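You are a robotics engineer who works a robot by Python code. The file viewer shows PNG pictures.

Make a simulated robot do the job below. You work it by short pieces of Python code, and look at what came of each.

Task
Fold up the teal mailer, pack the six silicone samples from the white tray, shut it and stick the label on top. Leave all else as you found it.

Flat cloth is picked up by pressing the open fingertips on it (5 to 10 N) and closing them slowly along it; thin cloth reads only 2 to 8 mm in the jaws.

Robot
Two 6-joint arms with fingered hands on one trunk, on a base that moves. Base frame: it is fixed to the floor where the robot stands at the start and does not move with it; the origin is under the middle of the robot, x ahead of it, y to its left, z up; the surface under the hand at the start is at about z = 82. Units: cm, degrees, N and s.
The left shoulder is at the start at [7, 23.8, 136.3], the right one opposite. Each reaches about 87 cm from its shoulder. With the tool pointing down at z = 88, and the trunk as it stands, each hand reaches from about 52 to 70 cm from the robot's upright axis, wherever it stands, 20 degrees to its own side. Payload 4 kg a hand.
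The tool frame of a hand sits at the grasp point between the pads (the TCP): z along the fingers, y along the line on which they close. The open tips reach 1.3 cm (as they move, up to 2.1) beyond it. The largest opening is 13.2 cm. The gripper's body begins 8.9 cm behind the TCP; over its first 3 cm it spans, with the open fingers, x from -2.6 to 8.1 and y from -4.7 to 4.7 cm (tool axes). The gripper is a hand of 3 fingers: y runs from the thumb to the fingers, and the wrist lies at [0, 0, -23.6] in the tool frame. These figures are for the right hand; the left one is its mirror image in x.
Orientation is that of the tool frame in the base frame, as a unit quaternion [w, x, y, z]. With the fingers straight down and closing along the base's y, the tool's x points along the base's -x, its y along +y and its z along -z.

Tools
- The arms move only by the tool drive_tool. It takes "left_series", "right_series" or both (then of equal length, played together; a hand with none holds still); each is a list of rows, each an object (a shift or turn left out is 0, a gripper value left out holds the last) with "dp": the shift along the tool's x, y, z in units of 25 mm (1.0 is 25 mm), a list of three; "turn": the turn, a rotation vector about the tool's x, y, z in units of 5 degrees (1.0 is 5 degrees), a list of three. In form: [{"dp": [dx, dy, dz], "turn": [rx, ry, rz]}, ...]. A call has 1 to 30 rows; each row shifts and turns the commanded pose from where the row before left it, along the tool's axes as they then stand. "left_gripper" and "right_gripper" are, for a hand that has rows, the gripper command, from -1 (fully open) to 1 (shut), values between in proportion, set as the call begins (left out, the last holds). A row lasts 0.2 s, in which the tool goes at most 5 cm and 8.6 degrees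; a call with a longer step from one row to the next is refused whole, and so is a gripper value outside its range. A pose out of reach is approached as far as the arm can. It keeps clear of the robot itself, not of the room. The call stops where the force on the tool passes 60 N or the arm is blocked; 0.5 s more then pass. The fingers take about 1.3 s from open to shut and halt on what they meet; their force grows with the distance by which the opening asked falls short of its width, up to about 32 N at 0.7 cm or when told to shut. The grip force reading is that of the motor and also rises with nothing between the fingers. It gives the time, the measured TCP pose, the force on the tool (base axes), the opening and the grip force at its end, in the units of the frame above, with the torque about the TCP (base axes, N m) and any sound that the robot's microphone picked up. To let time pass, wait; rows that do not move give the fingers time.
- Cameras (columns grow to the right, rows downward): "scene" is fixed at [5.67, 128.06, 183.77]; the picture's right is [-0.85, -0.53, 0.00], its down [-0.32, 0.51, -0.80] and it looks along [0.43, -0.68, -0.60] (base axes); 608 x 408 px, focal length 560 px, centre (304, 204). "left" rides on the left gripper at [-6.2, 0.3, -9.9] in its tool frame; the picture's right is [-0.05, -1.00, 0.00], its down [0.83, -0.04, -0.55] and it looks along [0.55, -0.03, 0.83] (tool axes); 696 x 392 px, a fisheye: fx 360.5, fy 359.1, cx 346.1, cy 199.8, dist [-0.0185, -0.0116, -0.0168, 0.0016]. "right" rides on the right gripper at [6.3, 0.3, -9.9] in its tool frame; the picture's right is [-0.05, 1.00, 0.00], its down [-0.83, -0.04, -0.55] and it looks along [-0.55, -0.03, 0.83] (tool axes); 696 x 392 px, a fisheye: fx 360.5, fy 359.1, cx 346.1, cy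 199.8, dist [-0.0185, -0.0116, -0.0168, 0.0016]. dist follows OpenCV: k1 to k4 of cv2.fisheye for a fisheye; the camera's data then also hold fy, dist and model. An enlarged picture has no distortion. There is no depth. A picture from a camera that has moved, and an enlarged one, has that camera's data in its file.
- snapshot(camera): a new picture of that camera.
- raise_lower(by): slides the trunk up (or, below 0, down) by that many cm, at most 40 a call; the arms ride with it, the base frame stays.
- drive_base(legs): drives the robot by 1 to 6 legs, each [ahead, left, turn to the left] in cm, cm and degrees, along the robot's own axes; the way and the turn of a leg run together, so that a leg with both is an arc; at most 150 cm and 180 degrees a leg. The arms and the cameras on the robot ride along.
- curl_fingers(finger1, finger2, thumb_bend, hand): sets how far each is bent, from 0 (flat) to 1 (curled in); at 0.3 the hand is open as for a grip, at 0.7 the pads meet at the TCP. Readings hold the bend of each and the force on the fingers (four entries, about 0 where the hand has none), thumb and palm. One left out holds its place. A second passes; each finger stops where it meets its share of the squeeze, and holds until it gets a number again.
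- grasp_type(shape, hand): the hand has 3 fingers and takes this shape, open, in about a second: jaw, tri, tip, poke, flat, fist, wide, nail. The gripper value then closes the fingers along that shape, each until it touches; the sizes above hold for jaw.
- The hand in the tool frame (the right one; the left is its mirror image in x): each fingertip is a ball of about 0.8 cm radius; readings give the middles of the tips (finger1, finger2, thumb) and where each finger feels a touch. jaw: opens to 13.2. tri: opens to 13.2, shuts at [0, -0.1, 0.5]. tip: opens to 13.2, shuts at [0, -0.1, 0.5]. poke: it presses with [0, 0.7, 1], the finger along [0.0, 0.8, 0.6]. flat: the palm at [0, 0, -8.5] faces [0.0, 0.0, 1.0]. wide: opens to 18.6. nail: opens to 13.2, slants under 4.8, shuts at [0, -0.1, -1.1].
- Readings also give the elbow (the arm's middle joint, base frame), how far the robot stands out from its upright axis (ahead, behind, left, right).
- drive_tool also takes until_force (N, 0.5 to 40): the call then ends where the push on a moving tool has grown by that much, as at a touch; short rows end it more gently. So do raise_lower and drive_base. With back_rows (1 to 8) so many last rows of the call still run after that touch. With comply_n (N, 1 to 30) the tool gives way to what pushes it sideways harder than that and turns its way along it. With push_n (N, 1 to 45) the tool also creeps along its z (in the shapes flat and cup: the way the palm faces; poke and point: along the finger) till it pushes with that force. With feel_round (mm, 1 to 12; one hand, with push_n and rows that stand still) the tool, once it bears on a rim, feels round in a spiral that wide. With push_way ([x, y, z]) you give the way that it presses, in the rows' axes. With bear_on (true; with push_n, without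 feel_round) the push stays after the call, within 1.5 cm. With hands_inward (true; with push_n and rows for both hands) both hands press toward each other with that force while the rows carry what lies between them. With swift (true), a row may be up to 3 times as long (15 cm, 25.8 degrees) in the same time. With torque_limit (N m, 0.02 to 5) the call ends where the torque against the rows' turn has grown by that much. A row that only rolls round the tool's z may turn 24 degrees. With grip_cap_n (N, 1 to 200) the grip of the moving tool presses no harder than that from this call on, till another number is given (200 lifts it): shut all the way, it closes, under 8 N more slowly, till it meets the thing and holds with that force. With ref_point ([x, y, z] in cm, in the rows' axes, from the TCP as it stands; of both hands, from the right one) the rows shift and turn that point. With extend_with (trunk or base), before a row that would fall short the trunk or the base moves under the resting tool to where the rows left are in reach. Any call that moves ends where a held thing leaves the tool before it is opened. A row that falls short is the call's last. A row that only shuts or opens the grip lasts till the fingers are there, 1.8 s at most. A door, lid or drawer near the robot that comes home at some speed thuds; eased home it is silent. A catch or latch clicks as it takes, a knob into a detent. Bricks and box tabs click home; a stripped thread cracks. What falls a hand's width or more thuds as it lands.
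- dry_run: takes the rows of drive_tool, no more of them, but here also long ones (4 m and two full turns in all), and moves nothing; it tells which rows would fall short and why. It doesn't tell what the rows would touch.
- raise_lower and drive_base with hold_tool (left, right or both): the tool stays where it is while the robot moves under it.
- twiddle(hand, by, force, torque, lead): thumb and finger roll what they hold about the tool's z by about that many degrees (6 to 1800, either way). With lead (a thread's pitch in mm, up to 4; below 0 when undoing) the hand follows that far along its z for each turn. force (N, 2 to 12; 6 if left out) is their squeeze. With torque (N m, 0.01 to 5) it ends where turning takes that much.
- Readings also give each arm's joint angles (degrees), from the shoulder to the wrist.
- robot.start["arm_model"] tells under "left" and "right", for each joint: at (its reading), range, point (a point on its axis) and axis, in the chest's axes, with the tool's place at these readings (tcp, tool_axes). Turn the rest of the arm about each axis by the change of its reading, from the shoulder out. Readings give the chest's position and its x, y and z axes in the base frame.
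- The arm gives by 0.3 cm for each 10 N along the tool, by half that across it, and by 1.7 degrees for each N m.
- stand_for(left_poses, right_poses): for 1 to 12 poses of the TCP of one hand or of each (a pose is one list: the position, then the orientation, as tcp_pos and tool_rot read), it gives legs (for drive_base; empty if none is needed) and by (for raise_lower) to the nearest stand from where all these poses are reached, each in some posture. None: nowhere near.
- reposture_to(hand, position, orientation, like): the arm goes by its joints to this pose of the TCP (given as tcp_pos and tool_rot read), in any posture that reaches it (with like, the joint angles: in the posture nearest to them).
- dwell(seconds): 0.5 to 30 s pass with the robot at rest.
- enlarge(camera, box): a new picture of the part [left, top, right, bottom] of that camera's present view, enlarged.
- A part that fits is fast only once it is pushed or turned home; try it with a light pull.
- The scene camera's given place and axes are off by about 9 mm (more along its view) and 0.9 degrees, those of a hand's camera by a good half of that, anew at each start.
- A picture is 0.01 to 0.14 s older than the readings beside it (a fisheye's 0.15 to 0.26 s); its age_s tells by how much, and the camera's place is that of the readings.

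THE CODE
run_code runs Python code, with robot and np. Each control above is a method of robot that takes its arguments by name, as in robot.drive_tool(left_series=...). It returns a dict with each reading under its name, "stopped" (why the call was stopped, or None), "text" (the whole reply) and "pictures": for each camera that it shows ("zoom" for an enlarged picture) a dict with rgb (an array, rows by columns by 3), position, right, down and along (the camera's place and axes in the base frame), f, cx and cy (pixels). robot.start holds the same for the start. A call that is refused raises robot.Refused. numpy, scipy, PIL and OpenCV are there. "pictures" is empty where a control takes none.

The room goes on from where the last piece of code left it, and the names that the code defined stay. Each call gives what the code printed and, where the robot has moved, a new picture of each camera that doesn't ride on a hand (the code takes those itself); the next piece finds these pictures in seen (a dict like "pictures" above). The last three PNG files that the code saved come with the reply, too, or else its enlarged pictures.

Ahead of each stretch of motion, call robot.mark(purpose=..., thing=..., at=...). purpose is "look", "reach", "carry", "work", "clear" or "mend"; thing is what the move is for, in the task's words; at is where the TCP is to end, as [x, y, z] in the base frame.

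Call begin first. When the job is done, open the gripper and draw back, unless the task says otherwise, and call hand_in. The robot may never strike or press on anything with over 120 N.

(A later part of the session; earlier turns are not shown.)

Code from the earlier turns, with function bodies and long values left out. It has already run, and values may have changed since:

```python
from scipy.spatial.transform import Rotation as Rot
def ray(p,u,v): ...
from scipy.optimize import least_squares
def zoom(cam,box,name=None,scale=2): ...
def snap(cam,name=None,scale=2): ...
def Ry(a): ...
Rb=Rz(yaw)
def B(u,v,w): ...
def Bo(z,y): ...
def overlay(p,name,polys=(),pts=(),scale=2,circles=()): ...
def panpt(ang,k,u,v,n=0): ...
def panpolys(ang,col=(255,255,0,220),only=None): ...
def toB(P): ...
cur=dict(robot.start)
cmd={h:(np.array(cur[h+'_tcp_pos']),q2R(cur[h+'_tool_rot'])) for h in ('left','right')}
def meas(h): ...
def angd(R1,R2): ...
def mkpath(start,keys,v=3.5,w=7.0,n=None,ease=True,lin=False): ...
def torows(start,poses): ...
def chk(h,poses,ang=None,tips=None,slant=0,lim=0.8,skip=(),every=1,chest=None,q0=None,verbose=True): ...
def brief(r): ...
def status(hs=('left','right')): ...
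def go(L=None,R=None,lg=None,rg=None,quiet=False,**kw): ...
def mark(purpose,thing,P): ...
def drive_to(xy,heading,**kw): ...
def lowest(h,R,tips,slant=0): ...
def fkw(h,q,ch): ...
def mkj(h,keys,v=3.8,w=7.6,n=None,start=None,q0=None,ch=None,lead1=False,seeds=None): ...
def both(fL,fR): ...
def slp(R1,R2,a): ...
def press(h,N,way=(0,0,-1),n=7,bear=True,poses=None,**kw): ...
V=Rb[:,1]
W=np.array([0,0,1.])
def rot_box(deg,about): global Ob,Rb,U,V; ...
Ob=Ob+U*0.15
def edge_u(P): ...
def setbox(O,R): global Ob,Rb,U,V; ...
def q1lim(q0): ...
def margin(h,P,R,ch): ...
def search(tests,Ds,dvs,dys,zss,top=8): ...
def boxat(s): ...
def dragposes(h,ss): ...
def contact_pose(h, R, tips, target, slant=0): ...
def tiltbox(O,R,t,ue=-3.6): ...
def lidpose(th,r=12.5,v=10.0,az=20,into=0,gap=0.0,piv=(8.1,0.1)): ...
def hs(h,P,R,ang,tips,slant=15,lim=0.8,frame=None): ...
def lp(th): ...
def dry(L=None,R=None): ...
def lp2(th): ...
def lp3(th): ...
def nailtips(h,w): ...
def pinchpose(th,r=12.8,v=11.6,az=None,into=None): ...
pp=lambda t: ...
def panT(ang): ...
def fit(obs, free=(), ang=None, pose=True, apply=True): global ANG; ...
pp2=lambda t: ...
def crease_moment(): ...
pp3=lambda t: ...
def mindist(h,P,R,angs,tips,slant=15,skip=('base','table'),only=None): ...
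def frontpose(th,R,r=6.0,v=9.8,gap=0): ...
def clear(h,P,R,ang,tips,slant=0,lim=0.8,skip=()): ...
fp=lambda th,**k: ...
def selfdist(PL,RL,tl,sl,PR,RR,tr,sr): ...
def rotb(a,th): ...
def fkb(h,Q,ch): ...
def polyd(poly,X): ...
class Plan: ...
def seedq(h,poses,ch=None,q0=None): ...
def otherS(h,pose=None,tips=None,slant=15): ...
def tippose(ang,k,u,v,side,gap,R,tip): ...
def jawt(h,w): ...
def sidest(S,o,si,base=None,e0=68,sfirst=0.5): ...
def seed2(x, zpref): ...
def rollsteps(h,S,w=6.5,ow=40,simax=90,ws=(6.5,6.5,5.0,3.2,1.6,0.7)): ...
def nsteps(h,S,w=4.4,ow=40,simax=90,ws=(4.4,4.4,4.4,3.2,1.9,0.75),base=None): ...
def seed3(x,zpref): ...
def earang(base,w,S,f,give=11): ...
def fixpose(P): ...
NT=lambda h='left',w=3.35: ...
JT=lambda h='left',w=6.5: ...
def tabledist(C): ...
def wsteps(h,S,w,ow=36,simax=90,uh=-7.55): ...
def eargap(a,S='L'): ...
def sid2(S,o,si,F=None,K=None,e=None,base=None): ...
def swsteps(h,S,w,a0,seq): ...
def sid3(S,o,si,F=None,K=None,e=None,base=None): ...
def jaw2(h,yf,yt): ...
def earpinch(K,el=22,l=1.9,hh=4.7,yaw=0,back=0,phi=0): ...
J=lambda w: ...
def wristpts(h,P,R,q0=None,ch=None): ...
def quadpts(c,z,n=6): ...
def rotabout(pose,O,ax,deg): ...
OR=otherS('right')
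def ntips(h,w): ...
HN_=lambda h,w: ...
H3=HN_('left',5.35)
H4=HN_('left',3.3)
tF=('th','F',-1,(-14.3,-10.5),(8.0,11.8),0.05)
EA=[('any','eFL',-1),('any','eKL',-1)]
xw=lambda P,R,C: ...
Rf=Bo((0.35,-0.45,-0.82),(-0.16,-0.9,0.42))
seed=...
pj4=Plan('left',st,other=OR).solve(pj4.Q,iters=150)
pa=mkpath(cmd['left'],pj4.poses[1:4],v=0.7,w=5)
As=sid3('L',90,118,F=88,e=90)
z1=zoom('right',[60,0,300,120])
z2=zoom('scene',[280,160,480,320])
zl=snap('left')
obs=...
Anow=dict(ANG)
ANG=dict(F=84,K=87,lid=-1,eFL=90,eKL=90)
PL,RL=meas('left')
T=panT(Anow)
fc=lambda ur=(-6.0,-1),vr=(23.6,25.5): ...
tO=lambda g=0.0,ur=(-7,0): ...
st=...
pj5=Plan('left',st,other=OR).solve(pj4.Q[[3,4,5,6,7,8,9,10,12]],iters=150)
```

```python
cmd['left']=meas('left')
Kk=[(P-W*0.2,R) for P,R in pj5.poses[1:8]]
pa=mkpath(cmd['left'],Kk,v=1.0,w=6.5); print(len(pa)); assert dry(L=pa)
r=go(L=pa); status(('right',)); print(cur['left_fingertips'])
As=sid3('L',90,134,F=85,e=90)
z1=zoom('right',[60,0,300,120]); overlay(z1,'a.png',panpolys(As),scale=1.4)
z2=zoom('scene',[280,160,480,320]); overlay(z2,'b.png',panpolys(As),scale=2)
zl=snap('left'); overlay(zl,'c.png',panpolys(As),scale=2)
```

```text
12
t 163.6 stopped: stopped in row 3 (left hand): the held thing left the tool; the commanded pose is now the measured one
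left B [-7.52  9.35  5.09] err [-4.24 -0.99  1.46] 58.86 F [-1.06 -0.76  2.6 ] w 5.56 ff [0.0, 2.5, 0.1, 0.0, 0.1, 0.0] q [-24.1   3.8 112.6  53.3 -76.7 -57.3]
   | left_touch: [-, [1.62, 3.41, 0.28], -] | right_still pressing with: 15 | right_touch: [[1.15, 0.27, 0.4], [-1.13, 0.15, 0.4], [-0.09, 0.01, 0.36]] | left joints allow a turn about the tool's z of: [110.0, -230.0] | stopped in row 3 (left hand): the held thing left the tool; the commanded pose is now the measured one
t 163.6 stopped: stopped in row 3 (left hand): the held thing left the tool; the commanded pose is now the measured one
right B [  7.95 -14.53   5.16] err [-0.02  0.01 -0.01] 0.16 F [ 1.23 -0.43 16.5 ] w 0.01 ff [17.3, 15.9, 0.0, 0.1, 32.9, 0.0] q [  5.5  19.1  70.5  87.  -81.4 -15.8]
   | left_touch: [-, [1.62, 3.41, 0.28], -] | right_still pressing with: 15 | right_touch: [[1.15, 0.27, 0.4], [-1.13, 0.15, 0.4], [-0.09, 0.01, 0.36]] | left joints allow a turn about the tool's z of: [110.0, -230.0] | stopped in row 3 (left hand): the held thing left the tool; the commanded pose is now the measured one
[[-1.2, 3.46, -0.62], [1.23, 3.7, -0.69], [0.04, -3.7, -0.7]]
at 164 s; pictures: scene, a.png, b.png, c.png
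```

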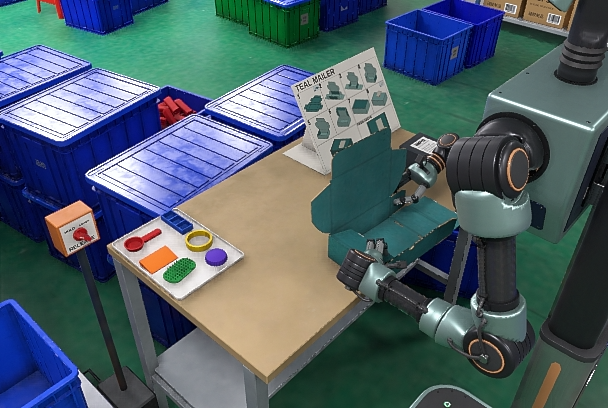

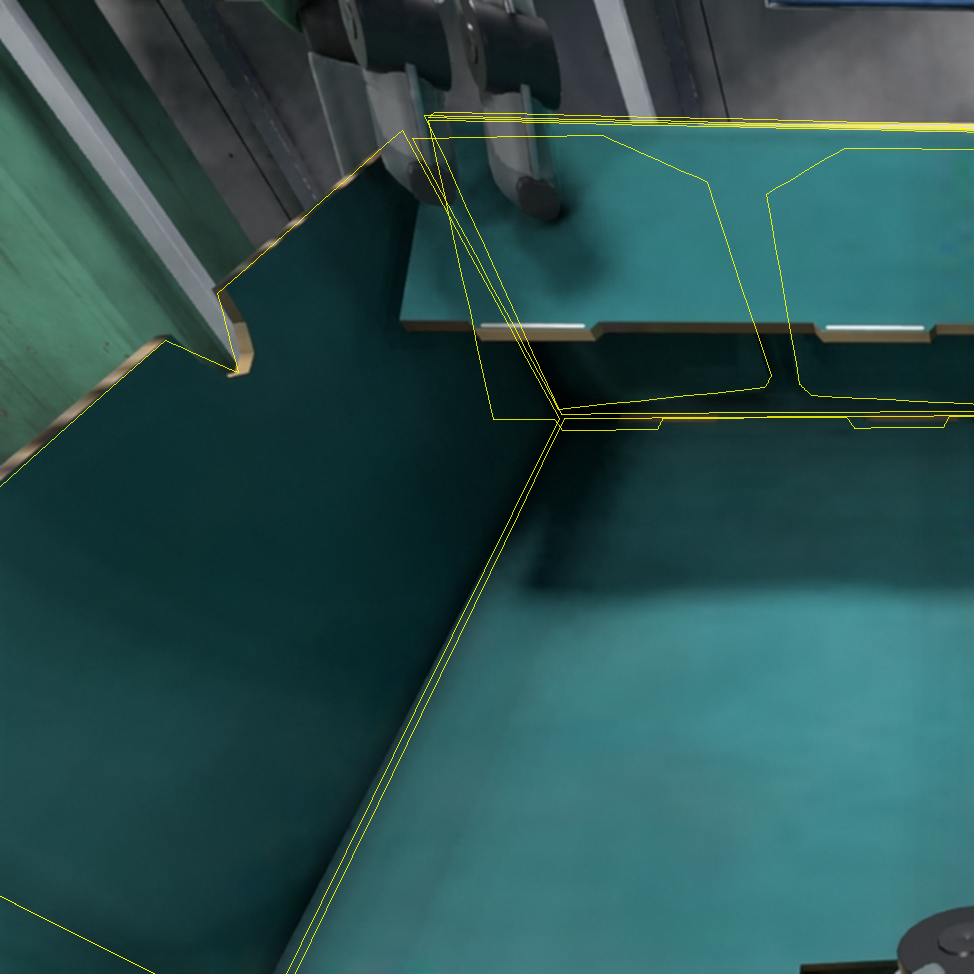

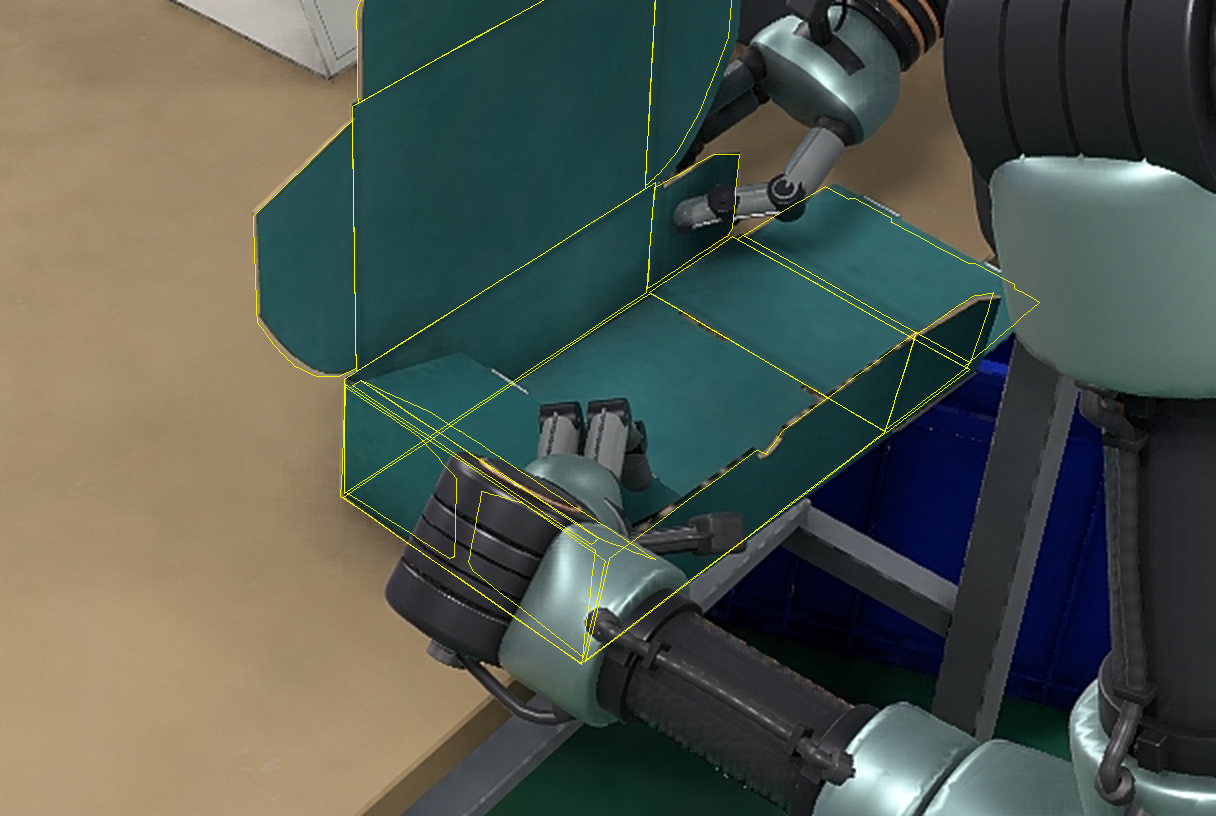

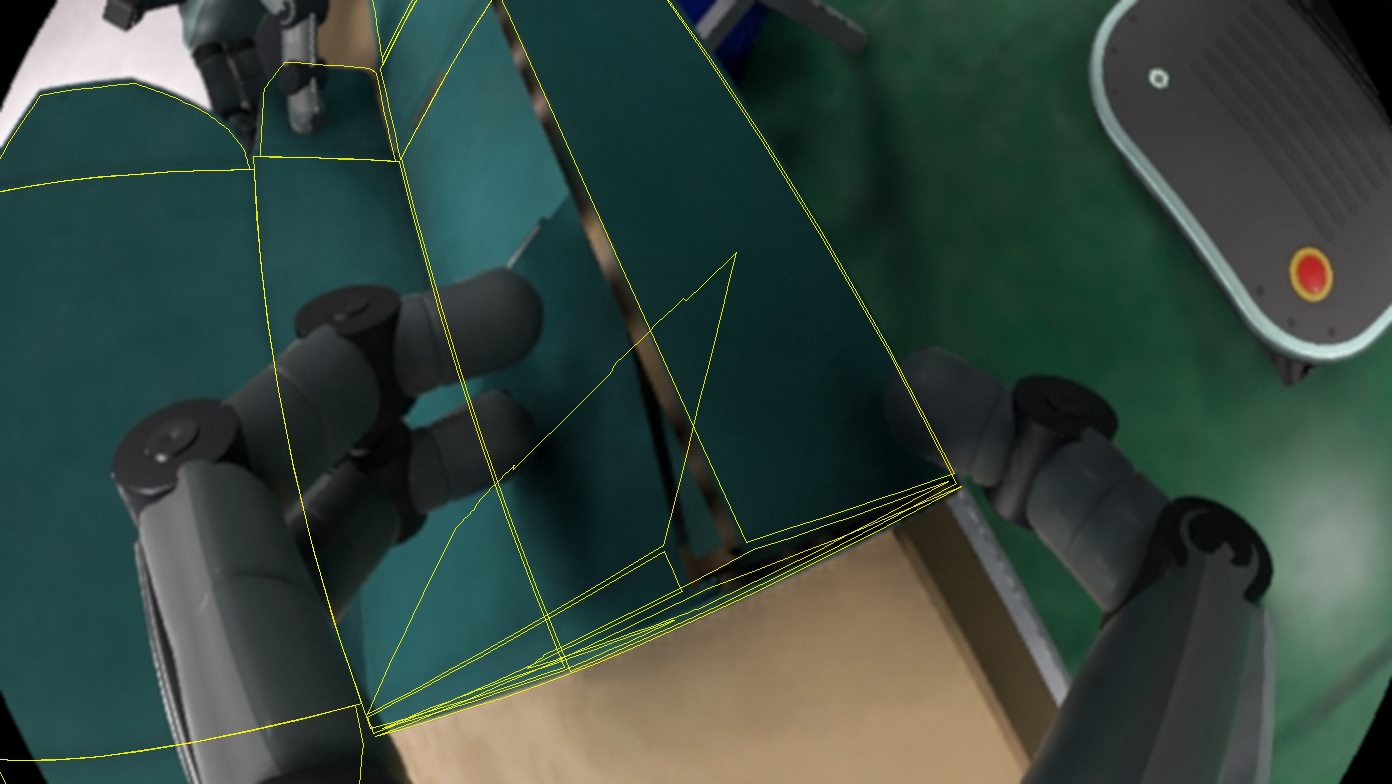

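```python
def ntips(h,w):
    m=1 if h=='right' else -1; y=w/2+0.8; z=np.interp(w,[4.8,5.5,6.42,9,13.2],[-1.15,-0.66,-0.02,0.45,0.5])
    return [[1.2*m,y,z],[-1.2*m,y,z],[0,-y-.08,z-0.06]]
HN_=lambda h,w: dict(tips=ntips(h,w),slant=float(np.interp(w,[4.8,5.5,6.42,9],[72,52,25,10])))
H3=HN_('left',5.52); H4=HN_('left',3.3)
st[0]['pose']=fixpose(meas('left'))
for x in st[:-1]: x.update(H3)
st[-1].update(H4); st[0].pop('con',None)
pj5=Plan('left',st,other=OR).solve(pj5.Q,iters=100); pj5.show(lim=0.6)
cmd['left']=meas('left')
Kk=[(P-W*0.15,R) for P,R in pj5.poses[1:8]]
pa=mkpath(cmd['left'],Kk,v=1.0,w=6.5); print(len(pa)); assert dry(L=pa)
r=go(L=pa); status(('right',)); print(cur['left_fingertips'])
As=sid3('L',90,134,F=85,e=90)
z1=zoom('right',[60,0,300,120]); overlay(z1,'a.png',panpolys(As),scale=1.4)
z2=zoom('scene',[280,160,480,320]); overlay(z2,'b.png',panpolys(As),scale=2)
zl=snap('left'); overlay(zl,'c.png',panpolys(As),scale=2)
```

```text
0 now P [-7.5  9.4  5.1] z [ 0.25 -0.73 -0.63] y [ 0.56 -0.42  0.71] q [-23.   5. 112.  54. -77. -57.] uv [] v0.0 {'F': ('thtip', 0.4), 'iL': ('f2tip', -0.4)}
1 go P [-8.1  9.9  4.9] z [ 0.2  -0.68 -0.7 ] y [ 0.48 -0.56  0.68] q [-23.   3. 114.  47. -82. -62.] uv [-5.5 23.6] v0.0 {'F': ('f1tip', 0.5), 'iL': ('f2tip', -0.0)}
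2 go P [-7.8 10.5  4.7] z [ 0.17 -0.63 -0.76] y [ 0.37 -0.67  0.64] q [-21.   1. 115.  41. -86. -68.] uv [-5.6 23.6] v0.1 {'F': ('f1tip', 0.4), 'eFL': ('thtip', 0.4), 'oL': ('thtip', 0.4), 'iL': ('f2tip', -0.0)}
3 go P [-6.8 10.8  4.4] z [ 0.16 -0.6  -0.78] y [ 0.21 -0.75  0.62] q [-19.  -0. 114.  38. -87. -78.] uv [-5.5 23.8] v0.0 {'oL': ('thtip', 0.5), 'iL': ('f2tip', -0.0)}
4 go P [-5.2 11.   4.3] z [ 0.17 -0.58 -0.79] y [ 0.02 -0.8   0.6 ] q [-17.  -1. 113.  36. -87. -89.] uv [-5.5 24.1] v0.0 {'iL': ('f1tip', 0.0)}
5 go P [-3.9 10.8  4.5] z [ 0.19 -0.57 -0.8 ] y [-0.15 -0.82  0.55] q [-15.  -2. 112.  34. -87. -99.] uv [-5.5 24.3] v0.0 {'iL': ('f1tip', 0.0)}
6 125 P [-3.1 10.4  4.4] z [ 0.21 -0.56 -0.8 ] y [-0.29 -0.82  0.5 ] q [ -15.   -4.  111.   32.  -86. -108.] uv [-5.4 24.7 -2.2 15.5] v0.0 {'eFL': ('thtip', 0.6), 'oL': ('thtip', 0.3), 'iL': ('f1tip', -0.0)}
7 134 P [-3.  10.1  3.6] z [ 0.24 -0.55 -0.8 ] y [-0.34 -0.82  0.46] q [ -16.   -5.  111.   30.  -83. -113.] uv [-5.4 25.3 -1.9 14.7] v1.0 {'eFL': ('thtip', 0.2), 'oL': ('thtip', 0.0), 'iL': ('f1tip', 0.1)}
8 152 P [-2.8 10.6  3.2] z [ 0.27 -0.53 -0.81] y [-0.23 -0.85  0.48] q [ -17.   -5.  111.   29.  -81. -106.] uv [-4.5 24.4 -2.5 15.2] v0.9 {'eFL': ('thtip', 0.2), 'oL': ('thtip', -0.0), 'iL': ('f1tip', -0.0)}
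cost 5.03 viol 2.06 path 8 cm 70 deg
12
t 166.6 stopped: None
left B [-3.15 11.04  5.2 ] err [-0.15  0.91  1.75] 8.34 F [ 2.7  33.79 41.3 ] w 5.56 ff [120.6, 7.3, 0.0, 0.0, 114.1, 0.1] q [ -15.3   -4.   113.    30.4  -86.  -102.4]
   | left_touch: [[-1.68, 3.5, -0.22], [0.69, 3.39, 0.28], [0.43, -4.18, 0.41]] | right_still pressing with: 15 | right_touch: [[1.22, 0.22, 0.25], [-1.19, 0.61, 0.39], [0.16, 0.02, 0.28]] | left joints allow a turn about the tool's z of: [60.0, -280.0]
t 166.6 stopped: None
right B [  6.88 -16.35   6.73] err [-1.09 -1.8   1.56] 1.73 F [-19.38 -39.33  26.  ] w 0.45 ff [13.3, 22.8, 0.0, 0.1, 65.7, 0.1] q [  3.9  22.1  74.5  88.3 -82.5 -13.7]
   | left_touch: [[-1.68, 3.5, -0.22], [0.69, 3.39, 0.28], [0.43, -4.18, 0.41]] | right_still pressing with: 15 | right_touch: [[1.22, 0.22, 0.25], [-1.19, 0.61, 0.39], [0.16, 0.02, 0.28]] | left joints allow a turn about the tool's z of: [60.0, -280.0]
[[-1.27, 3.67, -0.83], [1.23, 3.7, -0.69], [0.03, -4.29, -0.71]]
at 167 s; pictures: scene, a.png, b.png, c.png
```

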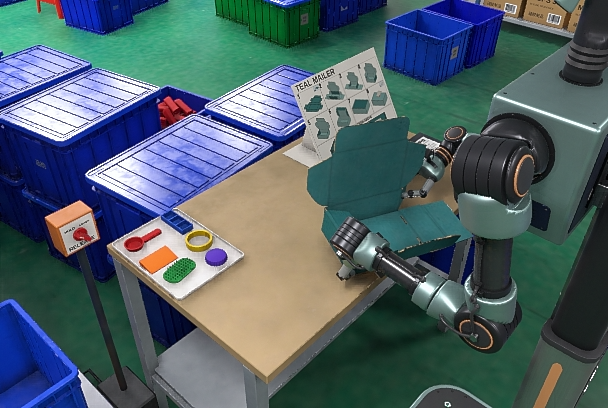

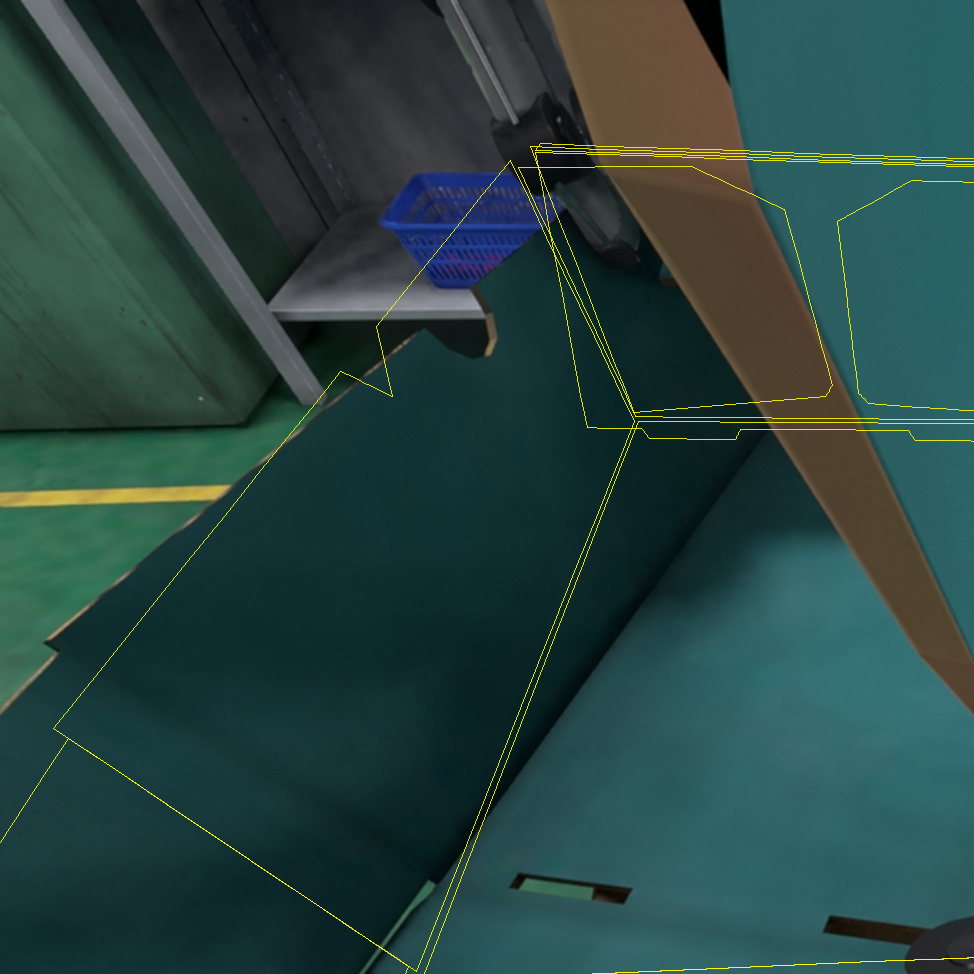

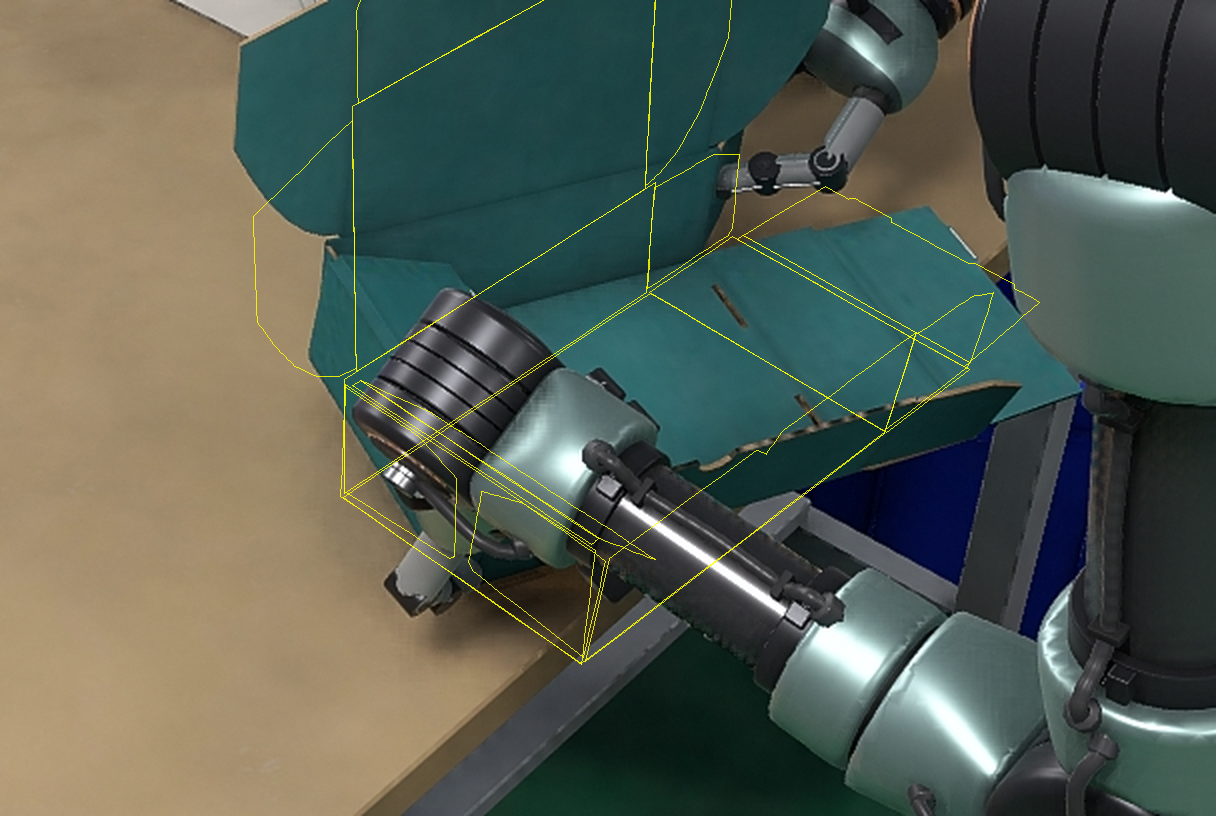

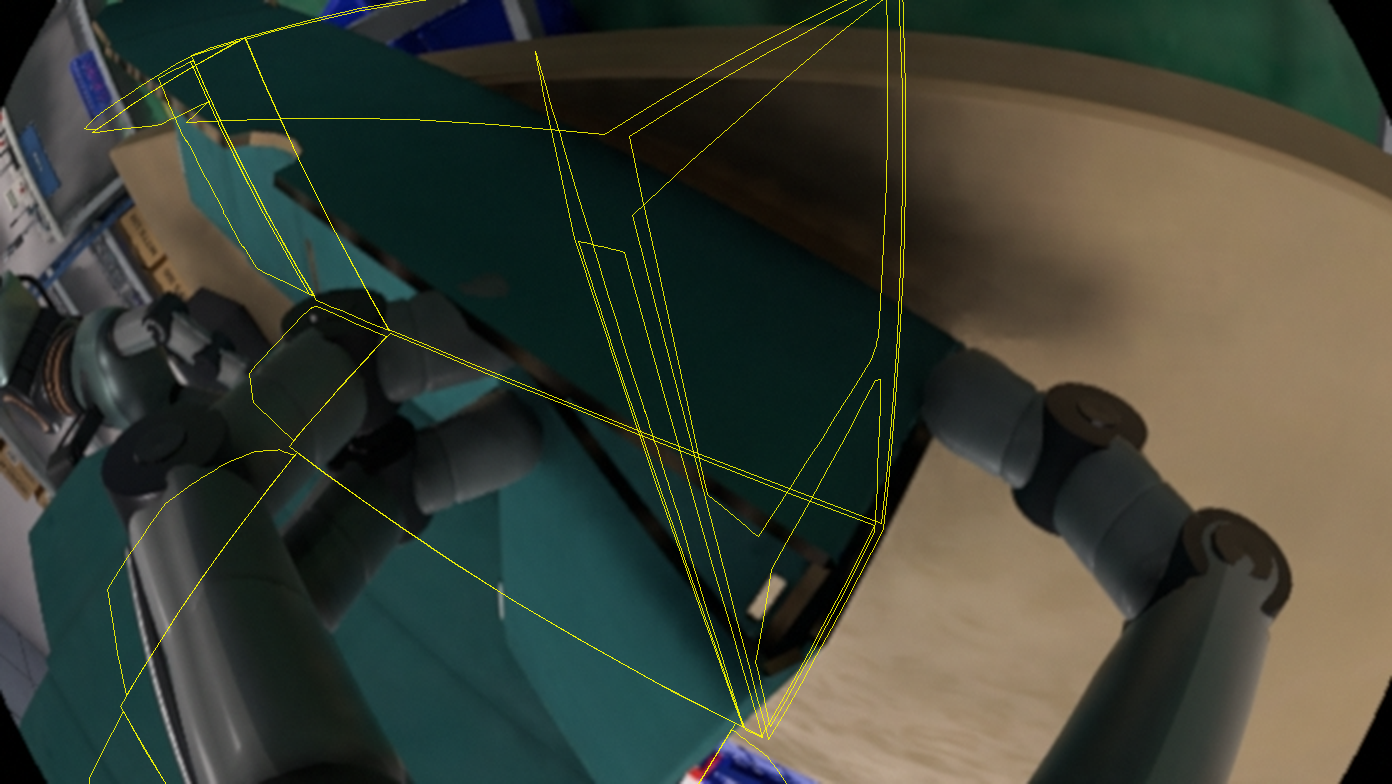

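```python
import inspect
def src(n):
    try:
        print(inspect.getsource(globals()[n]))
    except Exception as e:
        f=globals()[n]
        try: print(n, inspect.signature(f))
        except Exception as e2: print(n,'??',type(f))
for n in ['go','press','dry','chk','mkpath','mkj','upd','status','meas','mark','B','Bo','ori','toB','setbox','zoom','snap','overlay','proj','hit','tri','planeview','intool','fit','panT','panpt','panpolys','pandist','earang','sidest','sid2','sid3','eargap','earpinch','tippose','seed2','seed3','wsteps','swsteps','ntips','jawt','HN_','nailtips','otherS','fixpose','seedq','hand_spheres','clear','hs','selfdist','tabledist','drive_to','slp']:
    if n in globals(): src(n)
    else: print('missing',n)
```

```text
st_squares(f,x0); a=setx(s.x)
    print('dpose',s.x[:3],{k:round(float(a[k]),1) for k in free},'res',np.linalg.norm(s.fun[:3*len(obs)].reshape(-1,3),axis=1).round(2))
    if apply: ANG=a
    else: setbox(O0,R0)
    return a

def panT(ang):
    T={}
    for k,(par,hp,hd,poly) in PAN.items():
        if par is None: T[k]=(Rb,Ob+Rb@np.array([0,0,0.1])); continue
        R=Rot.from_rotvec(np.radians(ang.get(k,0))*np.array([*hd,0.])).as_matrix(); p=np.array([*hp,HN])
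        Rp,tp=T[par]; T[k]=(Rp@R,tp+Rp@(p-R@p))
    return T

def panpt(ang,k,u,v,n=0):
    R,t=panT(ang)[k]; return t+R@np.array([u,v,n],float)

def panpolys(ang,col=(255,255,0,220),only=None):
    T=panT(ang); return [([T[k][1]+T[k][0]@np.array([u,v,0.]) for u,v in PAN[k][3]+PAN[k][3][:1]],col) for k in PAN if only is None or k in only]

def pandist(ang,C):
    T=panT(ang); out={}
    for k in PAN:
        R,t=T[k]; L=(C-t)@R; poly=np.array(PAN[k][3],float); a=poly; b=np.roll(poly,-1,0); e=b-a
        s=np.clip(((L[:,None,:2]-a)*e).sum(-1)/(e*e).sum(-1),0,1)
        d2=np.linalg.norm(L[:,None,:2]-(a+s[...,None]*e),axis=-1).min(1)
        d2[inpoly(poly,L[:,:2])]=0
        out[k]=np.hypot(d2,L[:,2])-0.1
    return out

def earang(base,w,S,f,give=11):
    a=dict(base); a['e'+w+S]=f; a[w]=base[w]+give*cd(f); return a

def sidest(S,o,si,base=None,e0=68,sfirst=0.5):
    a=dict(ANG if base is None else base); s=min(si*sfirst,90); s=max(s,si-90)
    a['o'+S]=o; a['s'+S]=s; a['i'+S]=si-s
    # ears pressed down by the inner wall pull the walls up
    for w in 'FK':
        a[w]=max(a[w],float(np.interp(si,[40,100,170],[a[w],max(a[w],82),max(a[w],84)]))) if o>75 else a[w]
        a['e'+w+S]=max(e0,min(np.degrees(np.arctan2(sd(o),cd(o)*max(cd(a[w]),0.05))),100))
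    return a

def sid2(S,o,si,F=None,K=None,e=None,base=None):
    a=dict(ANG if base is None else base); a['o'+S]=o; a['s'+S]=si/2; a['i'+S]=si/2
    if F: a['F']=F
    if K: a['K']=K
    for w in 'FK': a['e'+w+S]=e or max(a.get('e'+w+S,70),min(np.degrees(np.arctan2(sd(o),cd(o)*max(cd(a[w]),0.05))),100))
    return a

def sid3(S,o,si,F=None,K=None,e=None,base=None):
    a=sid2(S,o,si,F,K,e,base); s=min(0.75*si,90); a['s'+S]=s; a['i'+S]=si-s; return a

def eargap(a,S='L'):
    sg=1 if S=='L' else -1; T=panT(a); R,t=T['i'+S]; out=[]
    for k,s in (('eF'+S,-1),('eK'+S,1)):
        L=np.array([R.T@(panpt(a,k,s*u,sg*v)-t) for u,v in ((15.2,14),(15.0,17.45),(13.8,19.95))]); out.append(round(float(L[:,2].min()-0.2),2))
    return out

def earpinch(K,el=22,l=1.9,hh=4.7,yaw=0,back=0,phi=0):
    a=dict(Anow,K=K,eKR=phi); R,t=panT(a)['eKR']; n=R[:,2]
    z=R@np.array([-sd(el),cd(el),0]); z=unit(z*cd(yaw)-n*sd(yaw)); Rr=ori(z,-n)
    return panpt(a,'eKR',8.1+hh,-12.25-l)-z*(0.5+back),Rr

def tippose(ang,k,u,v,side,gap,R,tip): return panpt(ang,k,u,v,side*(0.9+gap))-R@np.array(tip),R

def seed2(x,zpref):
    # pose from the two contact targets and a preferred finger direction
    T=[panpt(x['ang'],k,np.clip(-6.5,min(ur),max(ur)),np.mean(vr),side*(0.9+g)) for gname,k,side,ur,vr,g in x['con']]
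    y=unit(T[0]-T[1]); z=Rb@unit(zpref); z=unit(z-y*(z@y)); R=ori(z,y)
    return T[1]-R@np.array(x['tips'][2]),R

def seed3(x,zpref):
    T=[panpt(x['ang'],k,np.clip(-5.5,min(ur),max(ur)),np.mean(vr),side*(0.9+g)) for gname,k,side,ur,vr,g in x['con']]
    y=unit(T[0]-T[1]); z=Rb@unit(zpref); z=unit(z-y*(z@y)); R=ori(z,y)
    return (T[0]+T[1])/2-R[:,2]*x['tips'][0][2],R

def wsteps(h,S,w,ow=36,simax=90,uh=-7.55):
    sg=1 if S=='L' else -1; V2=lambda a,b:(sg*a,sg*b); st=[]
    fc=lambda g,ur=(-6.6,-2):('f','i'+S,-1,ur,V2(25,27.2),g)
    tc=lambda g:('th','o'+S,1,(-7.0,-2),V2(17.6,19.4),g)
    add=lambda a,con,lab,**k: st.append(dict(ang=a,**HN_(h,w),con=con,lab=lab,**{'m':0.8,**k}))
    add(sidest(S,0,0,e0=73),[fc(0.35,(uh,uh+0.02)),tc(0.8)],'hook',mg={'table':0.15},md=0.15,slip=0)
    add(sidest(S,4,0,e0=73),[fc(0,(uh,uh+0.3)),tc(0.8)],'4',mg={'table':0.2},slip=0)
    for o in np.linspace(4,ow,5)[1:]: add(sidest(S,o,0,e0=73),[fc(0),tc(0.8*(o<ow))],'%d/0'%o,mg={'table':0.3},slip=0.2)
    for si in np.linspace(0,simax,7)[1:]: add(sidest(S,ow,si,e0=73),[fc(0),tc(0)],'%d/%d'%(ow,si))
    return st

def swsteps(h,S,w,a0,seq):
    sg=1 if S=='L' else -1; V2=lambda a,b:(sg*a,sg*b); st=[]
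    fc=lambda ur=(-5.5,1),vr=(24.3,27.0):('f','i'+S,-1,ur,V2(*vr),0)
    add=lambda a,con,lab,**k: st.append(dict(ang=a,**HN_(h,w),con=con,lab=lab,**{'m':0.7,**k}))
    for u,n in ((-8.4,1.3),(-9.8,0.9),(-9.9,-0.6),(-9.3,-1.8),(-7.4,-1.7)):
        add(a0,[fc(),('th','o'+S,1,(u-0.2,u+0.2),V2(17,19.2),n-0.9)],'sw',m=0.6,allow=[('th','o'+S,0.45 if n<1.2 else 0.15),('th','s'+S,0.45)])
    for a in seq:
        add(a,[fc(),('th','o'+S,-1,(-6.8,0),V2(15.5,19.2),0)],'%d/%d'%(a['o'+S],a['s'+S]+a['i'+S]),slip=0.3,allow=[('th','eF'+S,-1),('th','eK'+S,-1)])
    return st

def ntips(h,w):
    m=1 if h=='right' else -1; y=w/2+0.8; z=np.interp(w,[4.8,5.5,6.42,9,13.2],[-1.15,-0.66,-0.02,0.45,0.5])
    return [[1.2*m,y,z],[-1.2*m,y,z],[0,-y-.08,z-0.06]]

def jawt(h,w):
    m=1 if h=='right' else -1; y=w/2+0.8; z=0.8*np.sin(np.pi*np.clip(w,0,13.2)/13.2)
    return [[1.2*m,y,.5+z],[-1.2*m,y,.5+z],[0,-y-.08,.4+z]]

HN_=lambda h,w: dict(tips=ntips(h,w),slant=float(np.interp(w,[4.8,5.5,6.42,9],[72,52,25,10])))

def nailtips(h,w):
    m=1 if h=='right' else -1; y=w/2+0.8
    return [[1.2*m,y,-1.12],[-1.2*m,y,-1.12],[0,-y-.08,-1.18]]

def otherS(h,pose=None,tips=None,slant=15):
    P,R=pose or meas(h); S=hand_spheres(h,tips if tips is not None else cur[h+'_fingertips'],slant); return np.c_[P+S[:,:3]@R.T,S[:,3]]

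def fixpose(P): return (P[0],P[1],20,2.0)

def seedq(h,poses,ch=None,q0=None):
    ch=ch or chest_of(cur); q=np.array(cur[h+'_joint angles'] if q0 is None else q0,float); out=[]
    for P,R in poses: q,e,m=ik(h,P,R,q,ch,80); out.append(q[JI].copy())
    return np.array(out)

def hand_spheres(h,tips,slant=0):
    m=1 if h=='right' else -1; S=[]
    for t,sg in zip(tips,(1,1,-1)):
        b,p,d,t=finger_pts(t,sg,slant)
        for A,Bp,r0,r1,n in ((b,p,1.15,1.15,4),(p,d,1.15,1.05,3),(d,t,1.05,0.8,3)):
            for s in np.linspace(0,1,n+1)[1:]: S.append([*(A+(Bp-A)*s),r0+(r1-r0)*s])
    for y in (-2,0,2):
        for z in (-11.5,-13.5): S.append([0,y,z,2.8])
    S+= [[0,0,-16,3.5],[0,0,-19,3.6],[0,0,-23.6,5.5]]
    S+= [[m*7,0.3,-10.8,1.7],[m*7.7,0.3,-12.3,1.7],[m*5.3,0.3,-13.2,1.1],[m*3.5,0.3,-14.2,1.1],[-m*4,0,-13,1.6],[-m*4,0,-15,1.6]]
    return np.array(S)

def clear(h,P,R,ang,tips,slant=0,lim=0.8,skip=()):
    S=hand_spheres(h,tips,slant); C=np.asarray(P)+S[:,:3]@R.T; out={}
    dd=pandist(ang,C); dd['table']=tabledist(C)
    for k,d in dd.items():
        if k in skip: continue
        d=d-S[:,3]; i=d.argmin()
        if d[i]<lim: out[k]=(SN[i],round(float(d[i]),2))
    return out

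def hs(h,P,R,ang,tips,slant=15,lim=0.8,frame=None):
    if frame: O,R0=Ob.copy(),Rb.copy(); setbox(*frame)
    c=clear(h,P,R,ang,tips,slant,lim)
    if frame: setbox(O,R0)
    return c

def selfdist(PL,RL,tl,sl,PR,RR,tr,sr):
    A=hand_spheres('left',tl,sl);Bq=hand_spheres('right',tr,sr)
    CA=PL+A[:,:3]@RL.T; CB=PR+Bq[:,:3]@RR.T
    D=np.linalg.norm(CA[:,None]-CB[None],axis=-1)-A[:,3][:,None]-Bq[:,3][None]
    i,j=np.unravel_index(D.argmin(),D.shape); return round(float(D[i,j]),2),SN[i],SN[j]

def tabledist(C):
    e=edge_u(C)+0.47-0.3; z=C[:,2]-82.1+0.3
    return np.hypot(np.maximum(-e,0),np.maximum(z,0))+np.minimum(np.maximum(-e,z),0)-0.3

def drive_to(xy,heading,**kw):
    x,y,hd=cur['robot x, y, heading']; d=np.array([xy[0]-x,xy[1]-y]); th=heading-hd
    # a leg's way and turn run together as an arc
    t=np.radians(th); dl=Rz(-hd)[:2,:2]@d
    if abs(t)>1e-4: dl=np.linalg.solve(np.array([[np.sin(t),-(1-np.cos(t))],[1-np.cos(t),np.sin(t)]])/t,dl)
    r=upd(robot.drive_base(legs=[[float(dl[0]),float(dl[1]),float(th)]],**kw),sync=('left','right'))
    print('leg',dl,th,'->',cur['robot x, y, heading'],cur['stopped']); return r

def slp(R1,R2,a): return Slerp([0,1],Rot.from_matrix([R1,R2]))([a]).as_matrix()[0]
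at 167 s; pictures: none, as the robot has not moved
```

```python
for P,R in pa: print(toB(P).round(2), (Rb.T@R[:,2]).round(2),(Rb.T@R[:,1]).round(2))
```

```text
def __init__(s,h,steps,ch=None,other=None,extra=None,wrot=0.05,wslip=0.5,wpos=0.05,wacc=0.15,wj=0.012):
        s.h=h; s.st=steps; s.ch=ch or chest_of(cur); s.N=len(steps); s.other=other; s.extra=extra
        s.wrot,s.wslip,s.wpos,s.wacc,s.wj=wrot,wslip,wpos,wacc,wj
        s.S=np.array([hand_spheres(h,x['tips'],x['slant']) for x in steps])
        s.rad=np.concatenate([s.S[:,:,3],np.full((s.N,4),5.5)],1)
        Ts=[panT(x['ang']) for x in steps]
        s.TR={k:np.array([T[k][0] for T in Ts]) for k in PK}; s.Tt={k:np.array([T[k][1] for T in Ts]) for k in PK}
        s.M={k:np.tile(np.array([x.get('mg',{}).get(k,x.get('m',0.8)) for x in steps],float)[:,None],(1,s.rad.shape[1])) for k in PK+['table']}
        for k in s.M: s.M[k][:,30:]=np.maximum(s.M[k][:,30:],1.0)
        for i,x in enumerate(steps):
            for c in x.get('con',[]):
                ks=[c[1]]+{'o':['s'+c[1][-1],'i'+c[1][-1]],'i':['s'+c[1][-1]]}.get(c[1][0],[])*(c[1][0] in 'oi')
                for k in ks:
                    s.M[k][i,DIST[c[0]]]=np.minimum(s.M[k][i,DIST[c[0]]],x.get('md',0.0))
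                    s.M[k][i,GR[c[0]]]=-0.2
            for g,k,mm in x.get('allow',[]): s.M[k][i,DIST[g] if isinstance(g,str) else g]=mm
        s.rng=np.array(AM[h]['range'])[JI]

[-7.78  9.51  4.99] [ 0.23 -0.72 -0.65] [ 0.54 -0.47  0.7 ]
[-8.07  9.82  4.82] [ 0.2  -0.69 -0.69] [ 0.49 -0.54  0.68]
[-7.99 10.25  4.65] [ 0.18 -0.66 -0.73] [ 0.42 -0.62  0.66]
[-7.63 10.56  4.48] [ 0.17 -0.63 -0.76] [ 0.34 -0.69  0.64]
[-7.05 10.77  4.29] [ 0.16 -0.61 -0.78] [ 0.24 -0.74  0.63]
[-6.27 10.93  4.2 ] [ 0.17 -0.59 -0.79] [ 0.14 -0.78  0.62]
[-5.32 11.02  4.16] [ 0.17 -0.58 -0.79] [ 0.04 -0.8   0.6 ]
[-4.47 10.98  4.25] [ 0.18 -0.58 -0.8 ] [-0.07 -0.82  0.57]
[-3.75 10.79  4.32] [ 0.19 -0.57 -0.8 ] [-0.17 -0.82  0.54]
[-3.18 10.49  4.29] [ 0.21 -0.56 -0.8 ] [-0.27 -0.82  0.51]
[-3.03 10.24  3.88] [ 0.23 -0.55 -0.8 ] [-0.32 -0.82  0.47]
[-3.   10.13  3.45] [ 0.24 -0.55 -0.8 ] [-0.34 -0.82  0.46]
at 167 s; pictures: none, as the robot has not moved
```

```python
z1=zoom('scene',[270,150,490,330],'a.png',2)
pl=snap('left','b.png',2); pr=snap('right','c.png',2)
```

```text
at 167 s; pictures: a.png, b.png, c.png
```

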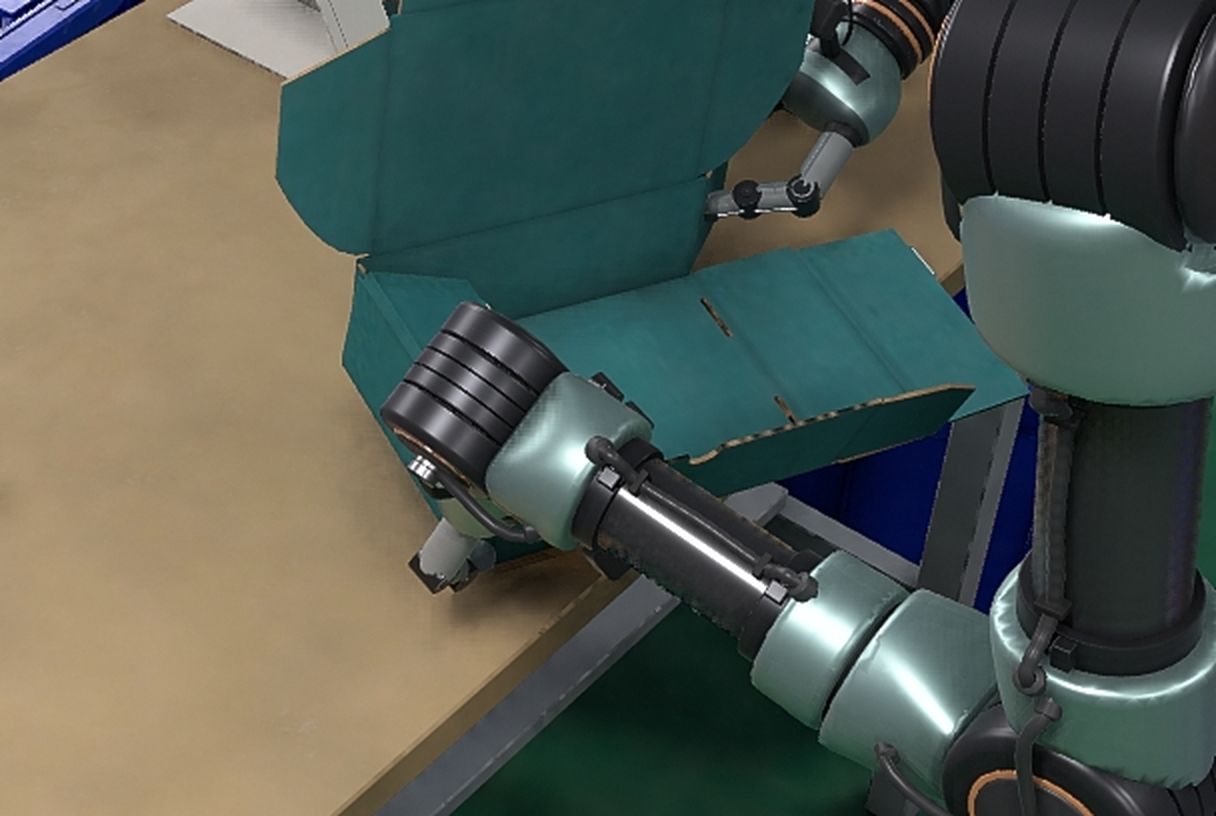

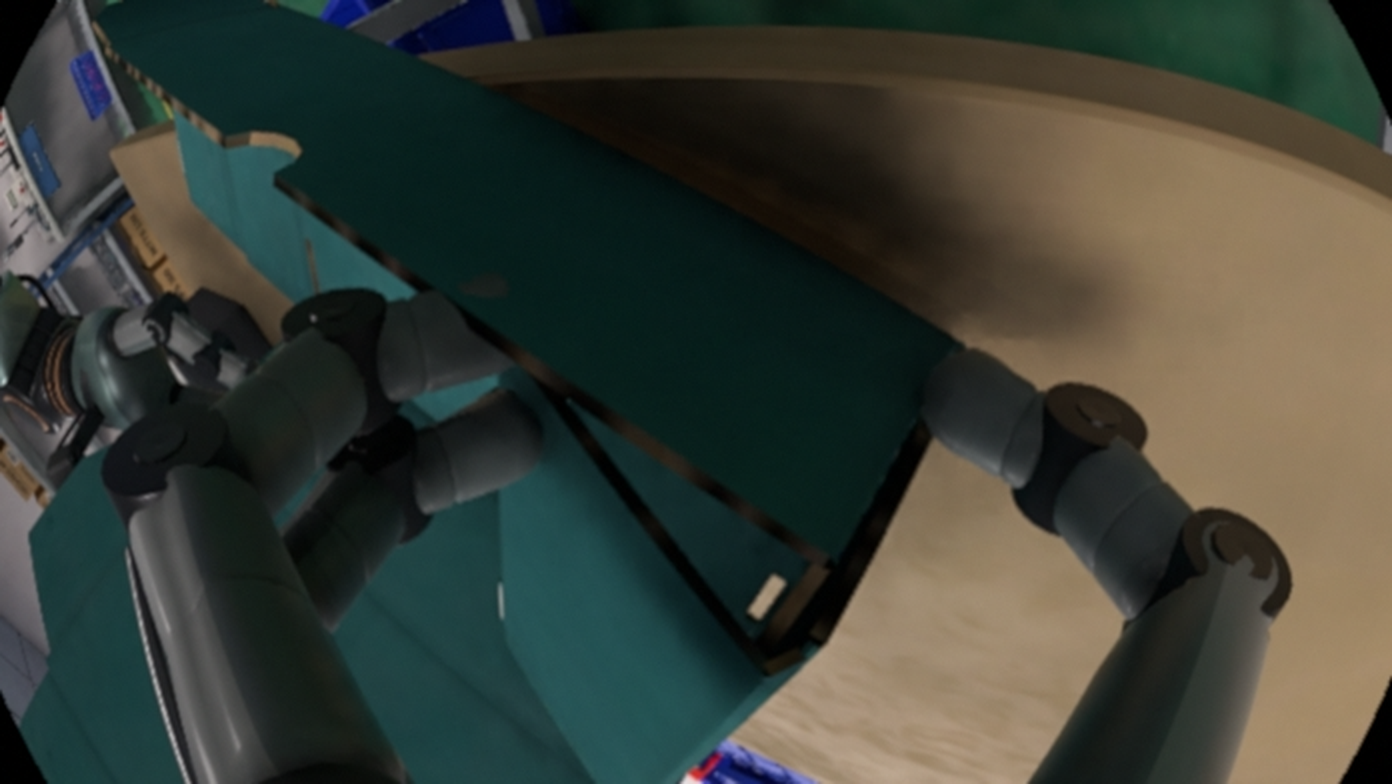

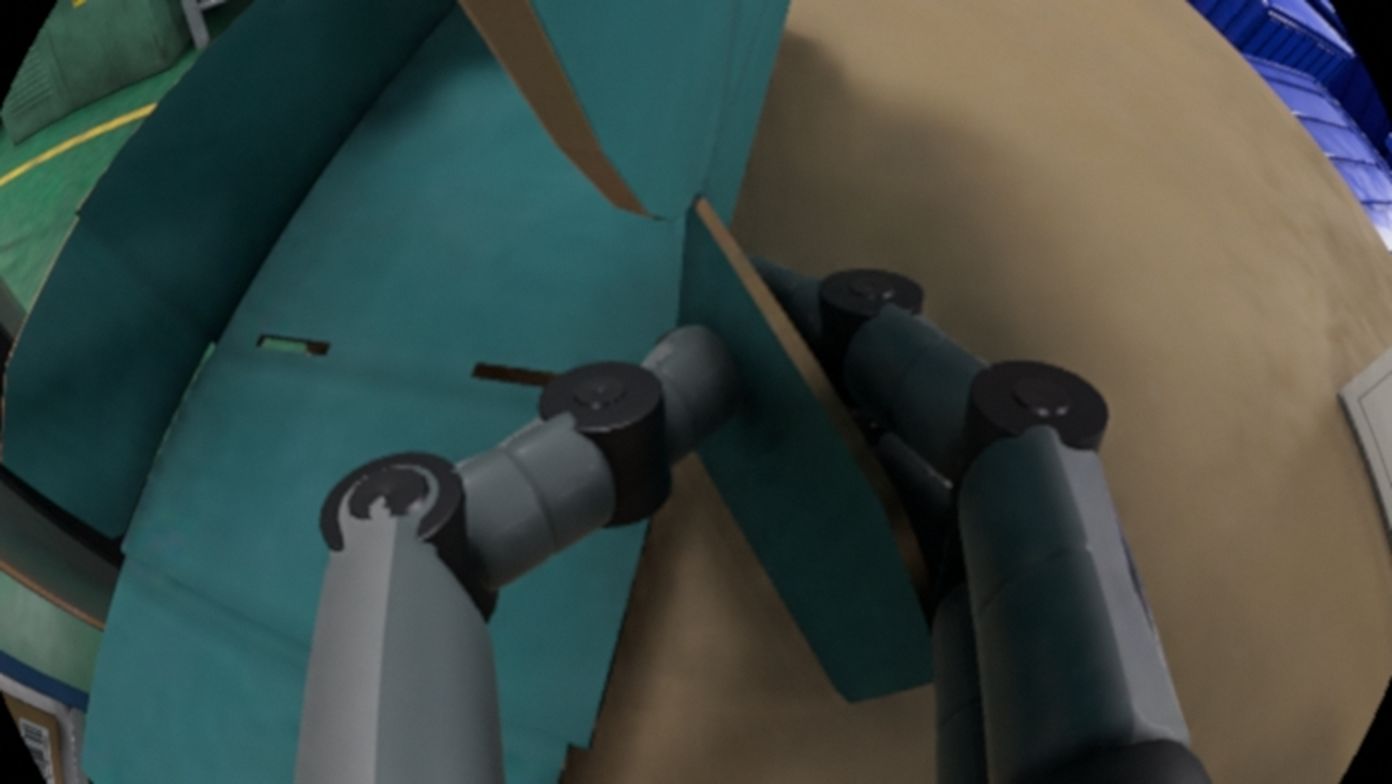

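```python
Ob0,Rb0=Ob.copy(),Rb.copy()
def fit6(obs,free=(),ang=None,wp=0.02,apply=False):
    ang=dict(ang); O0,R0=Ob.copy(),Rb.copy()
    def setx(x):
        setbox(O0+R0@x[:3],R0@Rot.from_rotvec(np.radians(x[3:6])).as_matrix()); a=dict(ang); a.update(zip(free,x[6:])); return a
    def f(x):
        a=setx(x); r=[]
        for p,u,v,sc,k,pu,pv,n in obs:
            X=panpt(a,k,pu,pv,n); r+=list(np.cross(X-p['position'],ray(p,u/sc,v/sc)))
        r+=list(x[:6]*wp*np.array([1,1,1,.2,.2,.2])); r+=list((x[6:]-x0[6:])*0.0005); return r
    x0=np.r_[np.zeros(6),[ang.get(k,0) for k in free]]
    s=least_squares(f,x0); a=setx(s.x); fr=(Ob.copy(),Rb.copy())
    print('dpose',s.x[:6].round(2),{k:round(float(a[k]),1) for k in free},'res',np.linalg.norm(s.fun[:3*len(obs)].reshape(-1,3),axis=1).round(2))
    if not apply: setbox(O0,R0)
    return a,fr
obs=[(z1,358,262,2,'K',15.65,12.25,0),(z1,277,177,2,'flL',22.4,18.1,0),(z1,281,84,2,'flL',28.5,18.1,0),(z1,692,272,2,'base',8.1,-12.45,0),(z1,343,360,2,'base',8.2,12.45,0),
(z1,716,317,2,'base',4.25,-11.9,0.1),(z1,787,409,2,'base',-4.25,-11.9,0.1),(z1,940,388,2,'F',-15.5,-12.25,0),
(pl,828,560,2,'F',-15.5,12.25,0),(pl,275,180,2,'F',-15.5,1.1,-.1),(pl,222,142,2,'F',-15.5,-1.1,0),(pl,955,345,2,'F',-8.1,12.25,-0.1),(pl,765,665,2,'iL',-7.85,20.6,0),(pl,568,402,2,'iL',-7.5,28,0),
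(pr,292,346,2,'base',-4.25,-11.9,0.1),(pr,698,200,2,'K',15.3,-12.25,0)]
aj,frj=fit6(obs,('F','K','lid','oL','iL'),dict(Anow,sL=90,iL=45,eKR=-30))
setbox(*frj)
overlay(z1,'a.png',panpolys(aj)); overlay(pl,'b.png',panpolys(aj)); overlay(pr,'c.png',panpolys(aj))
for h in ('left','right'):
    P,R=meas(h); print(h,toB(P),Rb.T@R[:,2],Rb.T@R[:,1],[toB(P+R@np.array(t)).round(2) for t in cur[h+'_fingertips']])
print([B(u,v,0).round(1) for u in(-8.1,8.1) for v in (-12.45,12.45)])
setbox(Ob0,Rb0)
```

```text
dpose [  2.81  -0.66   1.89   1.88  -7.95 -18.1 ] {'F': 70.4, 'K': 83.7, 'lid': -4.1, 'oL': 79.0, 'iL': 36.9} res [0.2  0.29 0.19 0.11 0.16 0.33 0.48 2.66 0.24 0.71 0.57 0.62 0.8  0.83 0.04 0.17]
left [-8.81  9.46  4.  ] [ 0.29 -0.49 -0.83] [ 0.13 -0.83  0.54] [array([-9.77,  6.47,  6.43]), array([-7.36,  7.04,  6.77]), array([-9.56, 13.39,  2.28])]
right [  9.37 -13.4    4.38] [-0.25  0.86 -0.44] [ 0.96  0.26 -0.04] [array([  9.79, -12.31,   5.27]), array([ 10.23, -13.03,   3.04]), array([  9.14, -13.58,   4.42])]
[array([38.7, 13.5, 82.1]), array([51.5, 34.8, 83.4]), array([52.4,  5.1, 84.2]), array([65.2, 26.4, 85.5])]
at 167 s; pictures: a.png, b.png, c.png
```

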